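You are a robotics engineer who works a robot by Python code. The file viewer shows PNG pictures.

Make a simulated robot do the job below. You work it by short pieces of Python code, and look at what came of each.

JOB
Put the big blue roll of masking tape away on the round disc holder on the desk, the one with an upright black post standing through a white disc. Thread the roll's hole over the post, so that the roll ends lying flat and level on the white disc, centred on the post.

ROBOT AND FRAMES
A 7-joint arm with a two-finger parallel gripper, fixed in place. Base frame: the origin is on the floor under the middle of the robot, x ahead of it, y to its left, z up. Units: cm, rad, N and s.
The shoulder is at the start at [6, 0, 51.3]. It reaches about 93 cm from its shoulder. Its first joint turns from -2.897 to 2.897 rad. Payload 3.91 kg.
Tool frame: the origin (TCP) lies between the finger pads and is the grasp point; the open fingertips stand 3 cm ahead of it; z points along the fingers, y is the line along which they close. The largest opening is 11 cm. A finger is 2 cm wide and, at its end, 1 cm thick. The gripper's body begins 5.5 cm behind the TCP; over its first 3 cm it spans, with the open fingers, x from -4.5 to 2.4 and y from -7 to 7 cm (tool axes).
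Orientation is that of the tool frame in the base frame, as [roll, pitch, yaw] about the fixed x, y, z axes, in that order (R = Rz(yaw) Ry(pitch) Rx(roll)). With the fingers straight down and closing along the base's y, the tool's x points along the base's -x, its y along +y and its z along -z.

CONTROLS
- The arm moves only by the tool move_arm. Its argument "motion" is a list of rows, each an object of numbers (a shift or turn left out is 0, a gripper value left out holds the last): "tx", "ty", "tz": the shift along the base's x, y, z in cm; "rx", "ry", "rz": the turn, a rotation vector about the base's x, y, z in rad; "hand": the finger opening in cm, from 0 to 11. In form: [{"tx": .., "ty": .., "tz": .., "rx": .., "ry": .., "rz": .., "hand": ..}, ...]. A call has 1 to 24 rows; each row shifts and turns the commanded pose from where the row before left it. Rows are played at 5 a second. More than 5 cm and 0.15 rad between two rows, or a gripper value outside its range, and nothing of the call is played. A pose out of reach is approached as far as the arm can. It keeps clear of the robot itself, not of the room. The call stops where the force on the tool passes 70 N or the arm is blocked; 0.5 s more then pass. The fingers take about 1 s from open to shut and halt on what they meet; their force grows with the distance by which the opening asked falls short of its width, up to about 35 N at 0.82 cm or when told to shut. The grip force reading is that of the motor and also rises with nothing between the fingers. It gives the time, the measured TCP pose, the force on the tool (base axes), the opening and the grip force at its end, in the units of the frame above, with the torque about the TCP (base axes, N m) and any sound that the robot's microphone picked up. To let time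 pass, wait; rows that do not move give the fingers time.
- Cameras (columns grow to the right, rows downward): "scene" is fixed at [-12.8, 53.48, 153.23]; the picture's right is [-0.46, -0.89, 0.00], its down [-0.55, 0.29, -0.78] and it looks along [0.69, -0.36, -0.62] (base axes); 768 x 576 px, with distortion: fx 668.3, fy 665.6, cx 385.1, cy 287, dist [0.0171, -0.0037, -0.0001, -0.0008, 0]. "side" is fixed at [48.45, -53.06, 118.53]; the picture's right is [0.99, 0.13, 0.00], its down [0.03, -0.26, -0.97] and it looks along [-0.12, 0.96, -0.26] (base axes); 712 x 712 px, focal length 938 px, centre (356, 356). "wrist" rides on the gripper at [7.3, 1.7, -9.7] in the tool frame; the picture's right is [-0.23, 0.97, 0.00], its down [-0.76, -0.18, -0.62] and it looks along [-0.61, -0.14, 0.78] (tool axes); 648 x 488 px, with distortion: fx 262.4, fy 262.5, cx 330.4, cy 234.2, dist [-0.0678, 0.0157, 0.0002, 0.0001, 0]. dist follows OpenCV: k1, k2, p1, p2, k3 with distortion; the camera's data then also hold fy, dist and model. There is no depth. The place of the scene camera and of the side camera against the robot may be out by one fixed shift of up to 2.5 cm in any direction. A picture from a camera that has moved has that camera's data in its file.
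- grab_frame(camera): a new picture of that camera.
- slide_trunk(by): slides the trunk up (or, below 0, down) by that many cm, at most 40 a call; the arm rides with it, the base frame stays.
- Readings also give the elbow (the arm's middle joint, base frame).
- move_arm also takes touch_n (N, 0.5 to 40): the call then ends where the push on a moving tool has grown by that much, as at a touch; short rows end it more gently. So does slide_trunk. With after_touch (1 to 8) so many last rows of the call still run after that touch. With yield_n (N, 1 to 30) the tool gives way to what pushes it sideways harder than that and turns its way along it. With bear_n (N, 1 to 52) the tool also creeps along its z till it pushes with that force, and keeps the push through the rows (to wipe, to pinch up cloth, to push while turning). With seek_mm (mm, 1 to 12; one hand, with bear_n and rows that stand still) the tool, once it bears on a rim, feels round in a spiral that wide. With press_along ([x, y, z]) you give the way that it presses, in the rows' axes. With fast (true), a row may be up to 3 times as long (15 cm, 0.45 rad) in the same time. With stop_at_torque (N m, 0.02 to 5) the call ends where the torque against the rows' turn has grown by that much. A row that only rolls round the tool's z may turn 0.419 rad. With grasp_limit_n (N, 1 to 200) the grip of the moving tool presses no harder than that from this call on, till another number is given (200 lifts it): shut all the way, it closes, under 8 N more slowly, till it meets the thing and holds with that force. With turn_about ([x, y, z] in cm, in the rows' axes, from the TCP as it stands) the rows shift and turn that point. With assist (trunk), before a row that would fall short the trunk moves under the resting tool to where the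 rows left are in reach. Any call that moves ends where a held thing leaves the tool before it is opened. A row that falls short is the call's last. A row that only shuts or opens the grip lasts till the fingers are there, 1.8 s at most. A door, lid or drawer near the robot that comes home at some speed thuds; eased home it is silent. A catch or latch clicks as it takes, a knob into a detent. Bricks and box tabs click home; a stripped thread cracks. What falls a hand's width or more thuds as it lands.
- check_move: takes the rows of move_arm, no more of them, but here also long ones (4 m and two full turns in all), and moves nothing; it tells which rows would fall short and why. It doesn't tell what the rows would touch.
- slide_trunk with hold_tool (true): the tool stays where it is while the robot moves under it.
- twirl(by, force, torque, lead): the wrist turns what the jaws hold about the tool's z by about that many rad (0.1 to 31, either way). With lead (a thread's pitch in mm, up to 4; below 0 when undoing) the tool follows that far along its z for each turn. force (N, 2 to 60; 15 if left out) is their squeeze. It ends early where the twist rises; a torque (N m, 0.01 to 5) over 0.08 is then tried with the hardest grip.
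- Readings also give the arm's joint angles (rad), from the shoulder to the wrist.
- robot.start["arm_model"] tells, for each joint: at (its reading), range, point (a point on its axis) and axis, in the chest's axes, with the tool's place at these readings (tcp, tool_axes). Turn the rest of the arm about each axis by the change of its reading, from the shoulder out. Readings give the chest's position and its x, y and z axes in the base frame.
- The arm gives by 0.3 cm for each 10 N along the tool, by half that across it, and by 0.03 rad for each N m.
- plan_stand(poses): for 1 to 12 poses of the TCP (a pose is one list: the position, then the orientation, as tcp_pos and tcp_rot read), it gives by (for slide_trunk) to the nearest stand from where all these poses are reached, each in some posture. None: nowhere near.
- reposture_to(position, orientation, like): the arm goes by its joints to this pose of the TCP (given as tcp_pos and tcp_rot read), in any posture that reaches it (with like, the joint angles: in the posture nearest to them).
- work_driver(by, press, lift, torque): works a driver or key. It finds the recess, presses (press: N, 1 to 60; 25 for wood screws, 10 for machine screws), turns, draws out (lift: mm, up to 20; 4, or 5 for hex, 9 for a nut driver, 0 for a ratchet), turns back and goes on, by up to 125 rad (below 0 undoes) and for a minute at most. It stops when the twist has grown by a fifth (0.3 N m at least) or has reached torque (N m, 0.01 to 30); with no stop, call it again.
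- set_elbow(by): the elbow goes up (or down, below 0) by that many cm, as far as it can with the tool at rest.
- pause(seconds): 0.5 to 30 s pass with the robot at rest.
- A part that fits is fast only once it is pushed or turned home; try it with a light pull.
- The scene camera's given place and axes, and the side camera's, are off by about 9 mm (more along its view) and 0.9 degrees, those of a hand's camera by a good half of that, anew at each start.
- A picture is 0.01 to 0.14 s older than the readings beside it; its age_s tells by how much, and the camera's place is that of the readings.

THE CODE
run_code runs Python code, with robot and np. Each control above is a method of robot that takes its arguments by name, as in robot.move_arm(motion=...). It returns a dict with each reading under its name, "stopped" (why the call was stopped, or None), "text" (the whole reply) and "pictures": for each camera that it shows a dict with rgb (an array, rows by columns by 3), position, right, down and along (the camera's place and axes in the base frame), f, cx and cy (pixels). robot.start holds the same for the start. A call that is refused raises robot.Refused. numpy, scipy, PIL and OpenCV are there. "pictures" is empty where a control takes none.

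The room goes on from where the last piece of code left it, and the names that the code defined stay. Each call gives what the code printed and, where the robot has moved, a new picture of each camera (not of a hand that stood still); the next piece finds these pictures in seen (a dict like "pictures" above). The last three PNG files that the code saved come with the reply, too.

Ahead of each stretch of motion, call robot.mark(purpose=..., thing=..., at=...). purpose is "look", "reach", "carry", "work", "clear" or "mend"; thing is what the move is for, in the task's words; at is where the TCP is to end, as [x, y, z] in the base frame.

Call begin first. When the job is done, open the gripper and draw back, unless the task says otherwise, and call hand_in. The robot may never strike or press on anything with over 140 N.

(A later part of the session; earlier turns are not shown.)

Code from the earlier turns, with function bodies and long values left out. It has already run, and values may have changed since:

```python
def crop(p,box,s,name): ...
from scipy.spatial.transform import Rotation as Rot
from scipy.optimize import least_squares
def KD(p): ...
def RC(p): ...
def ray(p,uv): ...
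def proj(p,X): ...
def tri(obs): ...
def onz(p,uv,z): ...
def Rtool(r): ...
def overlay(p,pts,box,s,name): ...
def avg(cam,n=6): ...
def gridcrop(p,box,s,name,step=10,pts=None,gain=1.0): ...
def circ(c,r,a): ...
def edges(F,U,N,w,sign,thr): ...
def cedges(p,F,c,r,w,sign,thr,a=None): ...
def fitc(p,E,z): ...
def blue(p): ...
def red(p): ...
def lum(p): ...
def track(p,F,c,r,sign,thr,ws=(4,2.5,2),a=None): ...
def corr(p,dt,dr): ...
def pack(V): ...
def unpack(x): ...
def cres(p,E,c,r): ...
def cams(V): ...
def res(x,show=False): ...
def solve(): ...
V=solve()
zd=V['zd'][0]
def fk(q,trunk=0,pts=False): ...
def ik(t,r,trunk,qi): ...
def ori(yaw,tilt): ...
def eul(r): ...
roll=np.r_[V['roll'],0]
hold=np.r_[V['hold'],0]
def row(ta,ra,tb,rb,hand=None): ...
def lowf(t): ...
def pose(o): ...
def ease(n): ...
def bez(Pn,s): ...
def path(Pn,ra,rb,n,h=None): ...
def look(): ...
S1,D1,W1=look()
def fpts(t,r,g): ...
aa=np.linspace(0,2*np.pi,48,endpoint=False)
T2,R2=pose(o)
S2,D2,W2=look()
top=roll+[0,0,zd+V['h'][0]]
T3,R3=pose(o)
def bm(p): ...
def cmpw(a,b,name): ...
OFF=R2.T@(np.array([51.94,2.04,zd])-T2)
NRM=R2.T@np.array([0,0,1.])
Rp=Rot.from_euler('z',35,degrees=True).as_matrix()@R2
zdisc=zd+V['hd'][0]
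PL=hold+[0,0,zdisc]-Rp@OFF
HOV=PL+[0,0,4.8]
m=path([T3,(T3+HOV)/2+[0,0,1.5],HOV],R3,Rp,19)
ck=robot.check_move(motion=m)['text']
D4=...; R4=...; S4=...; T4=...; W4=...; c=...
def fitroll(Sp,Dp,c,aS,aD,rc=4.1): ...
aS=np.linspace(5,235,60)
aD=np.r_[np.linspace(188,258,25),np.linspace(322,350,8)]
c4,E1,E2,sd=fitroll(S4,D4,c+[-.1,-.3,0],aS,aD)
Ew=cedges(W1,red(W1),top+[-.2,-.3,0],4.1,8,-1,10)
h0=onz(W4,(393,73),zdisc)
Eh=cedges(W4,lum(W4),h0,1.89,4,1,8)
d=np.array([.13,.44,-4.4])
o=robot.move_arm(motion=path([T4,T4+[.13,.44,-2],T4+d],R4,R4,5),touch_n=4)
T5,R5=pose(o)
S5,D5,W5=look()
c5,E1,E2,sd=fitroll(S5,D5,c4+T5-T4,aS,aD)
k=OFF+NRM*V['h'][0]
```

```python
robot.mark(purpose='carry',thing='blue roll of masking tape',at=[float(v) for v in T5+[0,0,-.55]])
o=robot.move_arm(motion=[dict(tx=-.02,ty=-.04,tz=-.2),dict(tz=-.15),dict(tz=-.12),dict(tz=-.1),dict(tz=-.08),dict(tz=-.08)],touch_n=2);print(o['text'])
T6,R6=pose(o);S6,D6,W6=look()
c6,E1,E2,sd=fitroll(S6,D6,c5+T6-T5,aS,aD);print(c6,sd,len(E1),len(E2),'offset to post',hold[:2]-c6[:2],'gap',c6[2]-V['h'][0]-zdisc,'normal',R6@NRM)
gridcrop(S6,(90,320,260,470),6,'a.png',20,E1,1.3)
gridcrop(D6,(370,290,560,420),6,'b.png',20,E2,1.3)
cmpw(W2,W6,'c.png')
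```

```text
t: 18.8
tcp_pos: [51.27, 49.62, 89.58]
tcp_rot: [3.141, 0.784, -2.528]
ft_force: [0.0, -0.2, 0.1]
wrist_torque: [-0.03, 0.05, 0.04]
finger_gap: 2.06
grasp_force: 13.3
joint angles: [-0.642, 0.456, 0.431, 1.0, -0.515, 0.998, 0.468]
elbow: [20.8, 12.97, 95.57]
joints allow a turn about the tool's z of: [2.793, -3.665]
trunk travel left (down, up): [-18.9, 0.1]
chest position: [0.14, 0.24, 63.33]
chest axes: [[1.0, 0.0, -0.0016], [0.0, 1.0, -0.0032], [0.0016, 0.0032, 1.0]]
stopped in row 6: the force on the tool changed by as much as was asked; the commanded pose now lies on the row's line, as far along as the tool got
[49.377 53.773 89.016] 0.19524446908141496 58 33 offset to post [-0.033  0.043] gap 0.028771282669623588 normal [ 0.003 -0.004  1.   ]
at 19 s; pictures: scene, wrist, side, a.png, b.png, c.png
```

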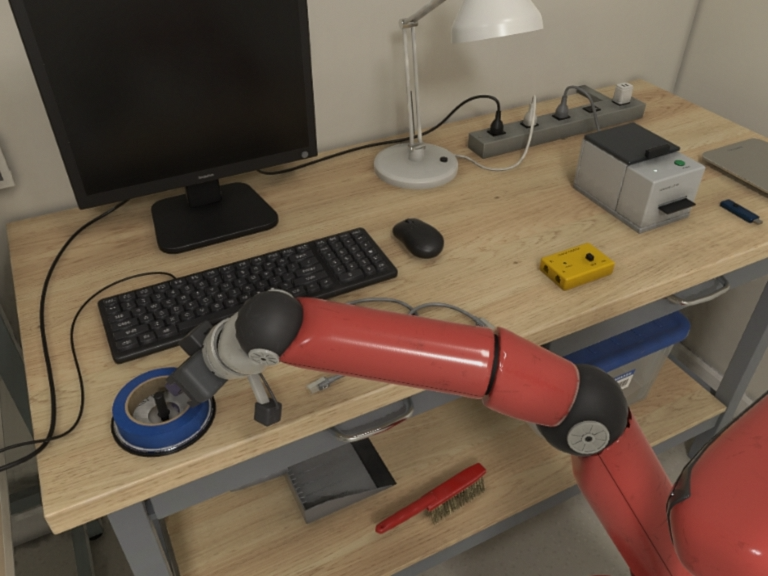

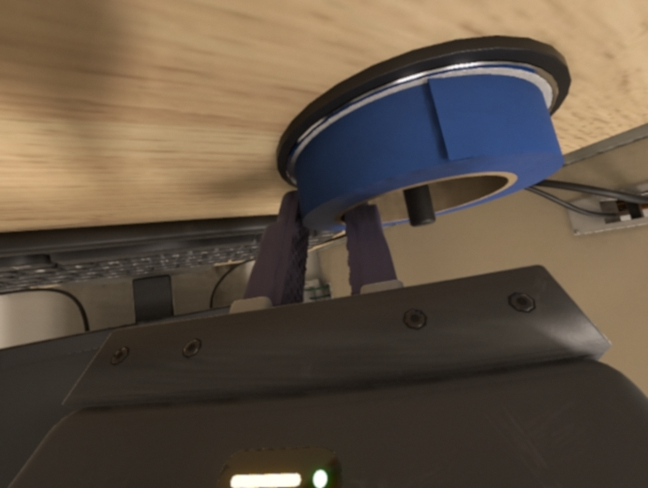

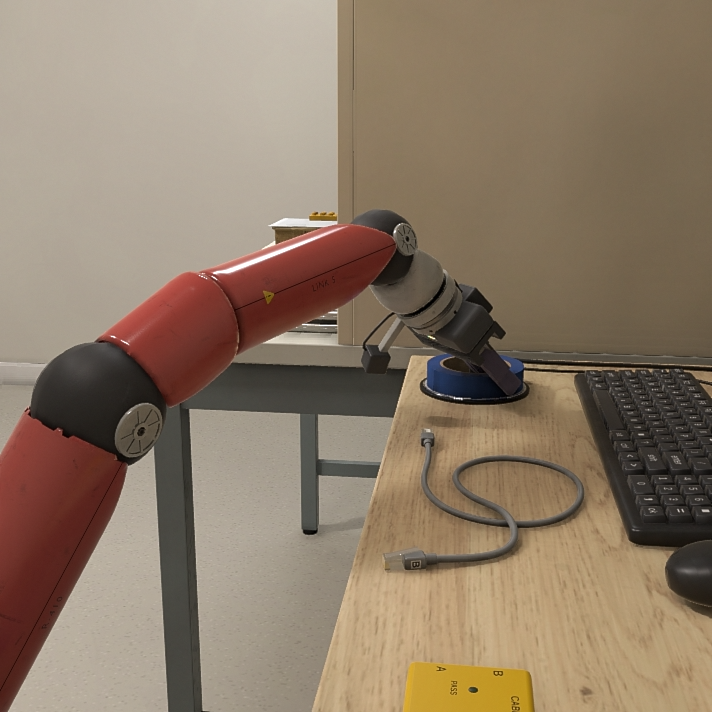

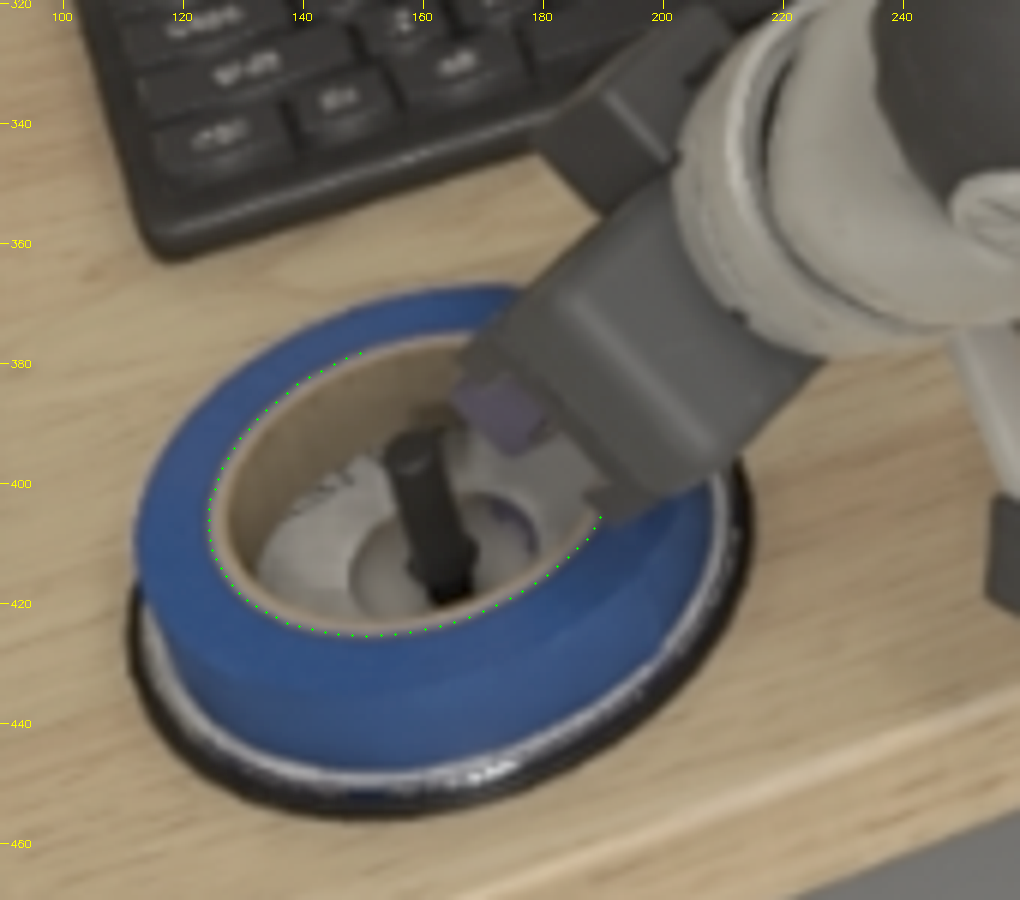

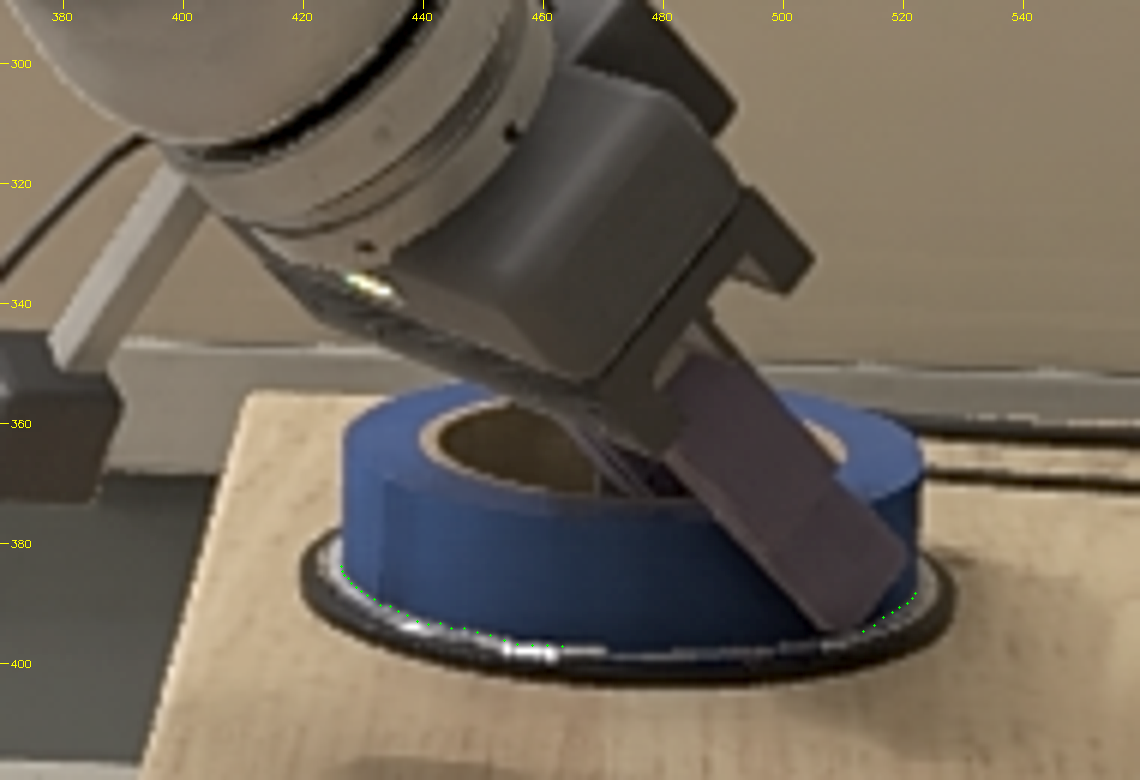

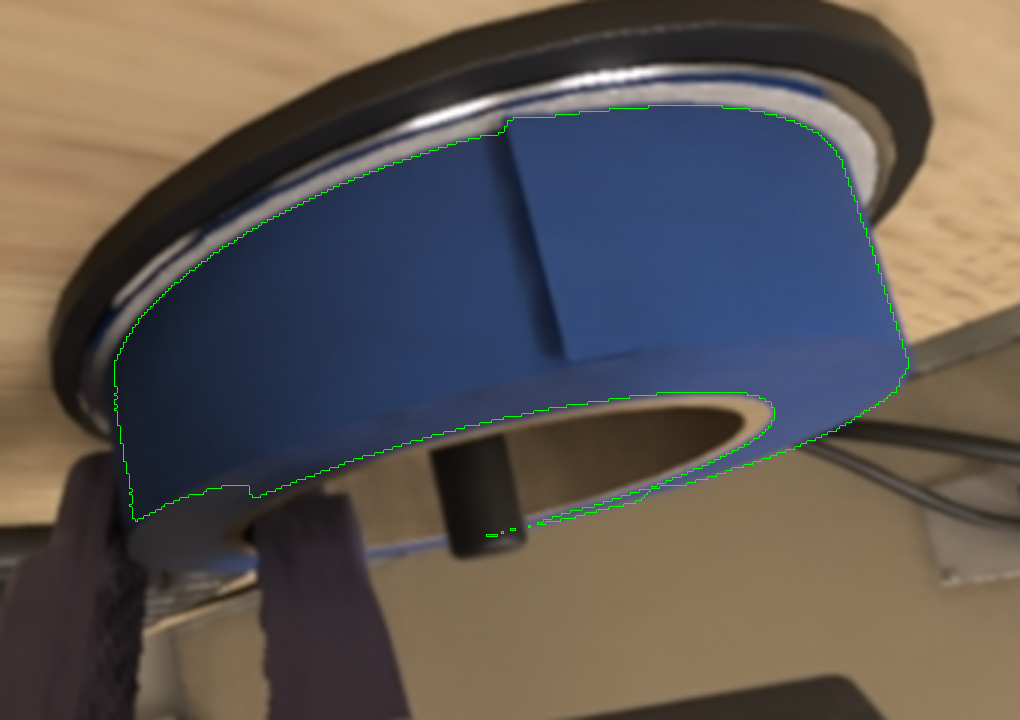

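```python
hd=np.array([np.cos(np.radians(35)),np.sin(np.radians(35)),0])
END=T6-11*hd+[0,0,10]
m=path([T6,T6+[0,0,7],END],R6,R6,9)
ck=robot.check_move(motion=m)['text'];print(ck)
if 'every row' in ck:
    robot.mark(purpose='clear',thing='blue roll of masking tape',at=[float(v) for v in END])
    o=robot.move_arm(motion=[dict(hand=3.5)]);print(o['text'])
    if o['finger_gap']>3.2:
        o=robot.move_arm(motion=m);print(o['text'])
        S7,D7,W7=look()
        c7,E1,E2,sd=fitroll(S7,D7,c6,np.linspace(0,354,60),np.linspace(188,350,40));print(c7,sd,len(E1),len(E2),'offset to post',hold[:2]-c7[:2],'gap',c7[2]-V['h'][0]-zdisc)
        pp=np.vstack([circ(hold+[0,0,zdisc+V['h'][0]],5.56,aa),circ(hold+[0,0,zdisc+V['h'][0]],4.1,aa),circ(hold+[0,0,zdisc+3.41],.55,aa[::6])])
        gridcrop(S7,(90,320,260,470),6,'a.png',20,proj(S7,pp),1.3)
        gridcrop(D7,(370,290,560,420),6,'b.png',20,proj(D7,pp),1.3)
```

```text
every row is in reach
t: 19.4
tcp_pos: [51.11, 49.82, 89.59]
tcp_rot: [3.141, 0.784, -2.528]
ft_force: [0.2, -0.2, -0.8]
mean force: [0.1, 0.33, 0.04]
wrist_torque: [0.0, 0.03, -0.02]
finger_gap: 3.47
grasp_force: 0.1
joint angles: [-0.644, 0.456, 0.431, 0.997, -0.515, 1.002, 0.469]
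elbow: [20.57, 13.0, 95.35]
joints allow a turn about the tool's z of: [2.793, -3.665]
trunk travel left (down, up): [-18.9, 0.1]
chest position: [0.15, 0.24, 63.33]
chest axes: [[1.0, 0.0, -0.0017], [0.0, 1.0, -0.0033], [0.0017, 0.0033, 1.0]]
t: 21.6
tcp_pos: [42.22, 43.45, 99.64]
tcp_rot: [3.141, 0.784, -2.528]
ft_force: [0.0, 0.1, 0.4]
wrist_torque: [0.03, 0.01, 0.02]
finger_gap: 3.47
grasp_force: 0.0
joint angles: [-0.625, 0.213, 0.456, 1.038, -0.419, 1.189, 0.435]
elbow: [14.1, 8.06, 99.39]
joints allow a turn about the tool's z of: [2.618, -3.491]
trunk travel left (down, up): [-18.9, 0.1]
chest position: [0.01, 0.19, 63.36]
chest axes: [[1.0, 0.0, -0.0009], [0.0, 1.0, -0.0028], [0.0009, 0.0028, 1.0]]
[49.373 53.8   89.044] 0.21552985865080657 60 40 offset to post [-0.029  0.016] gap 0.05602709392307759
at 22 s; pictures: scene, wrist, side, a.png, b.png
```

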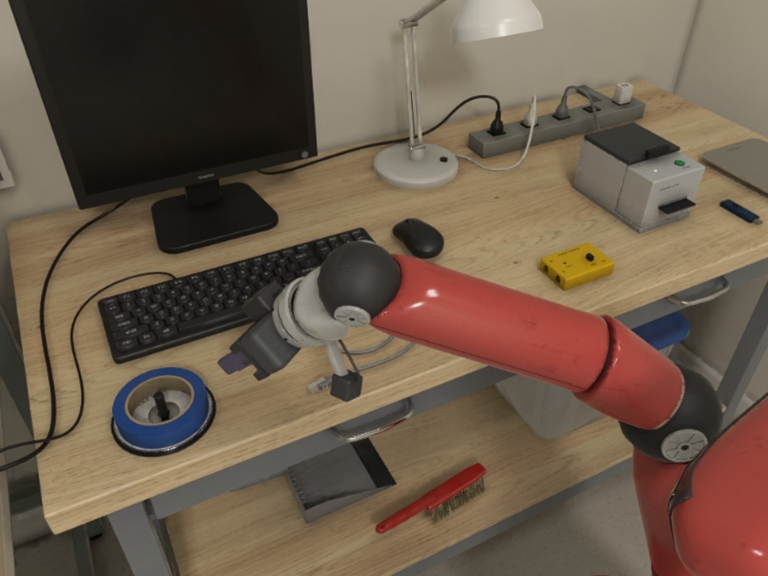

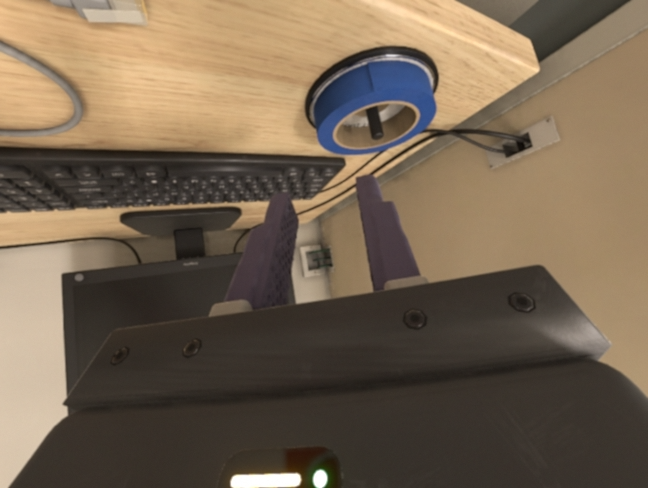

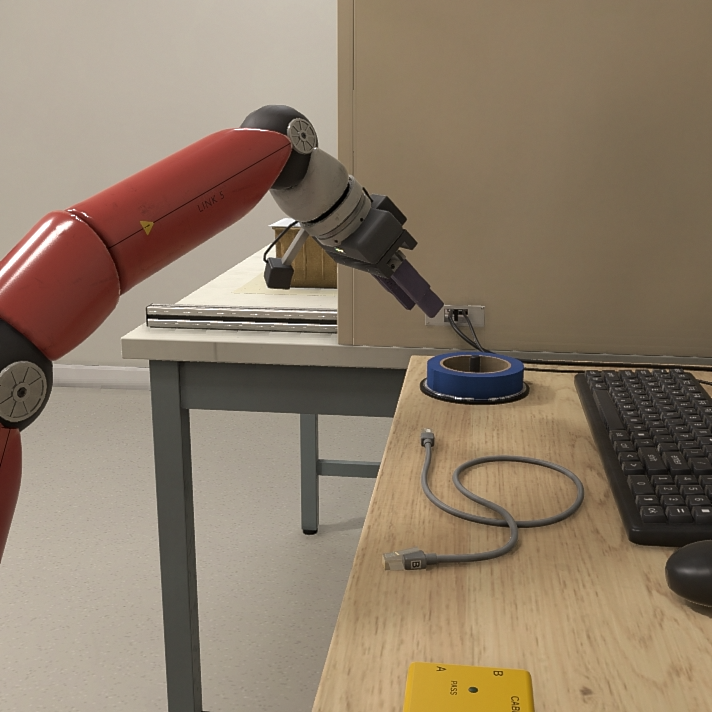

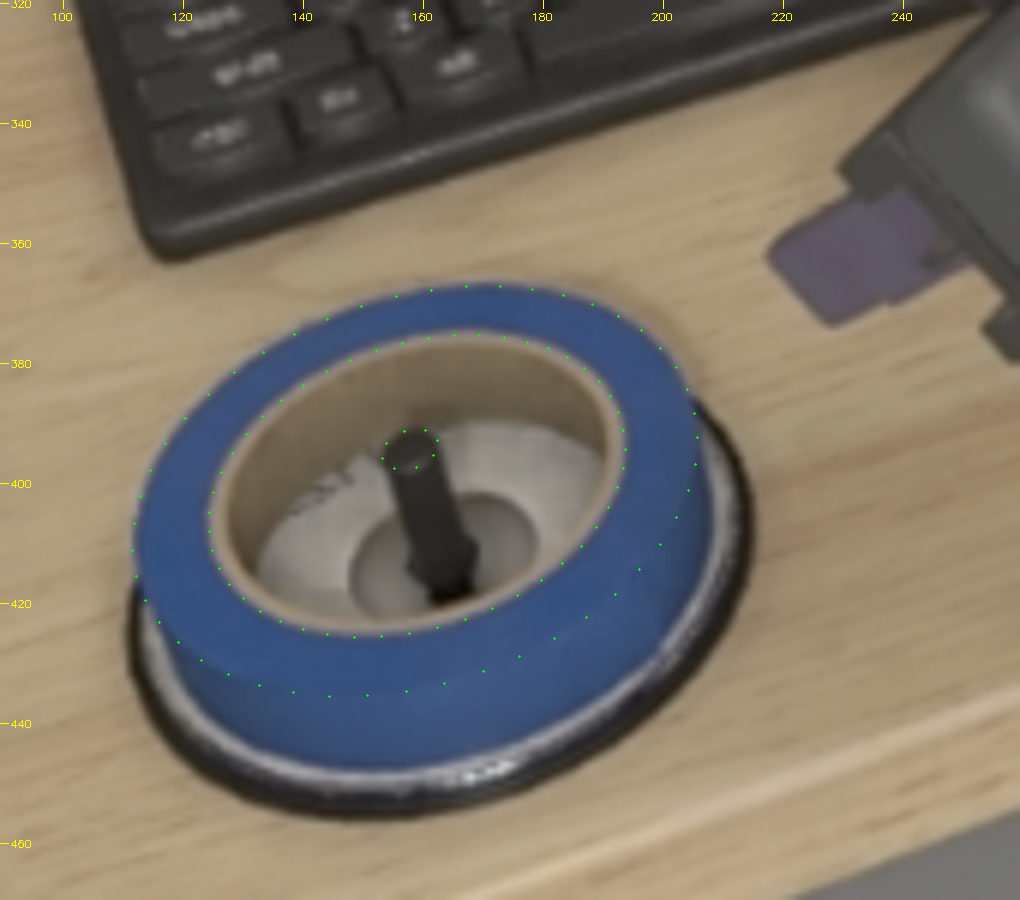

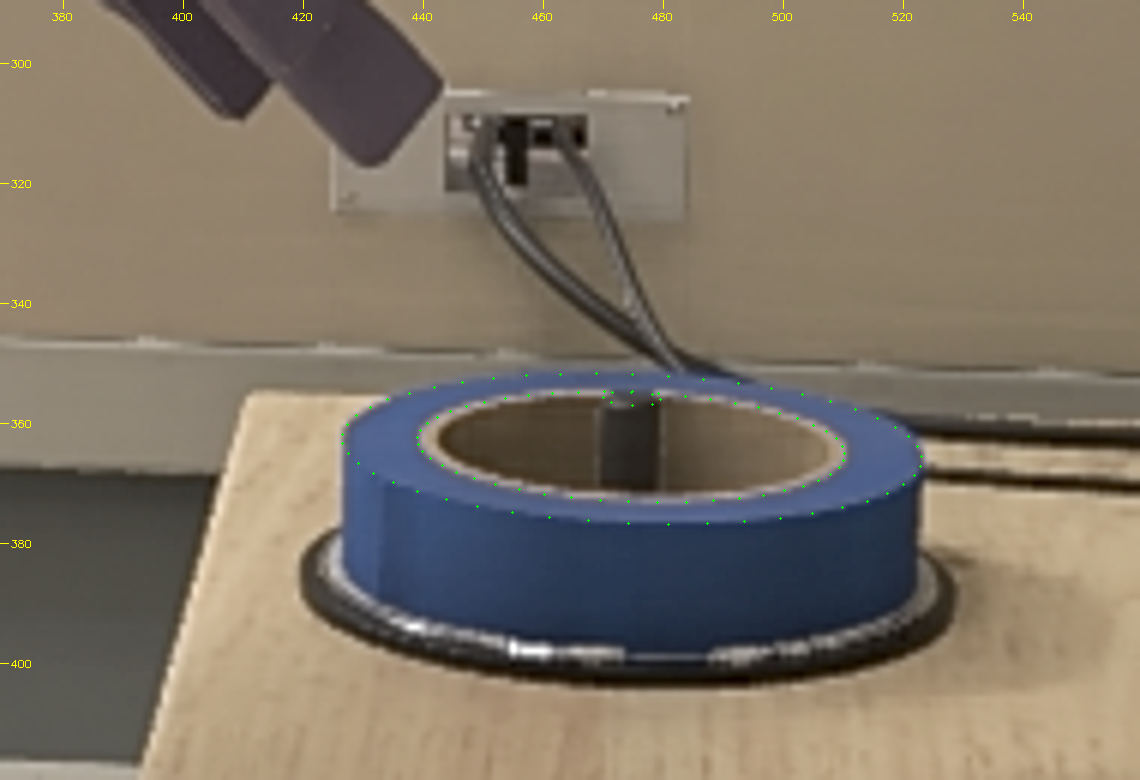

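Request:
hand_in()

```text
Handed in.
```

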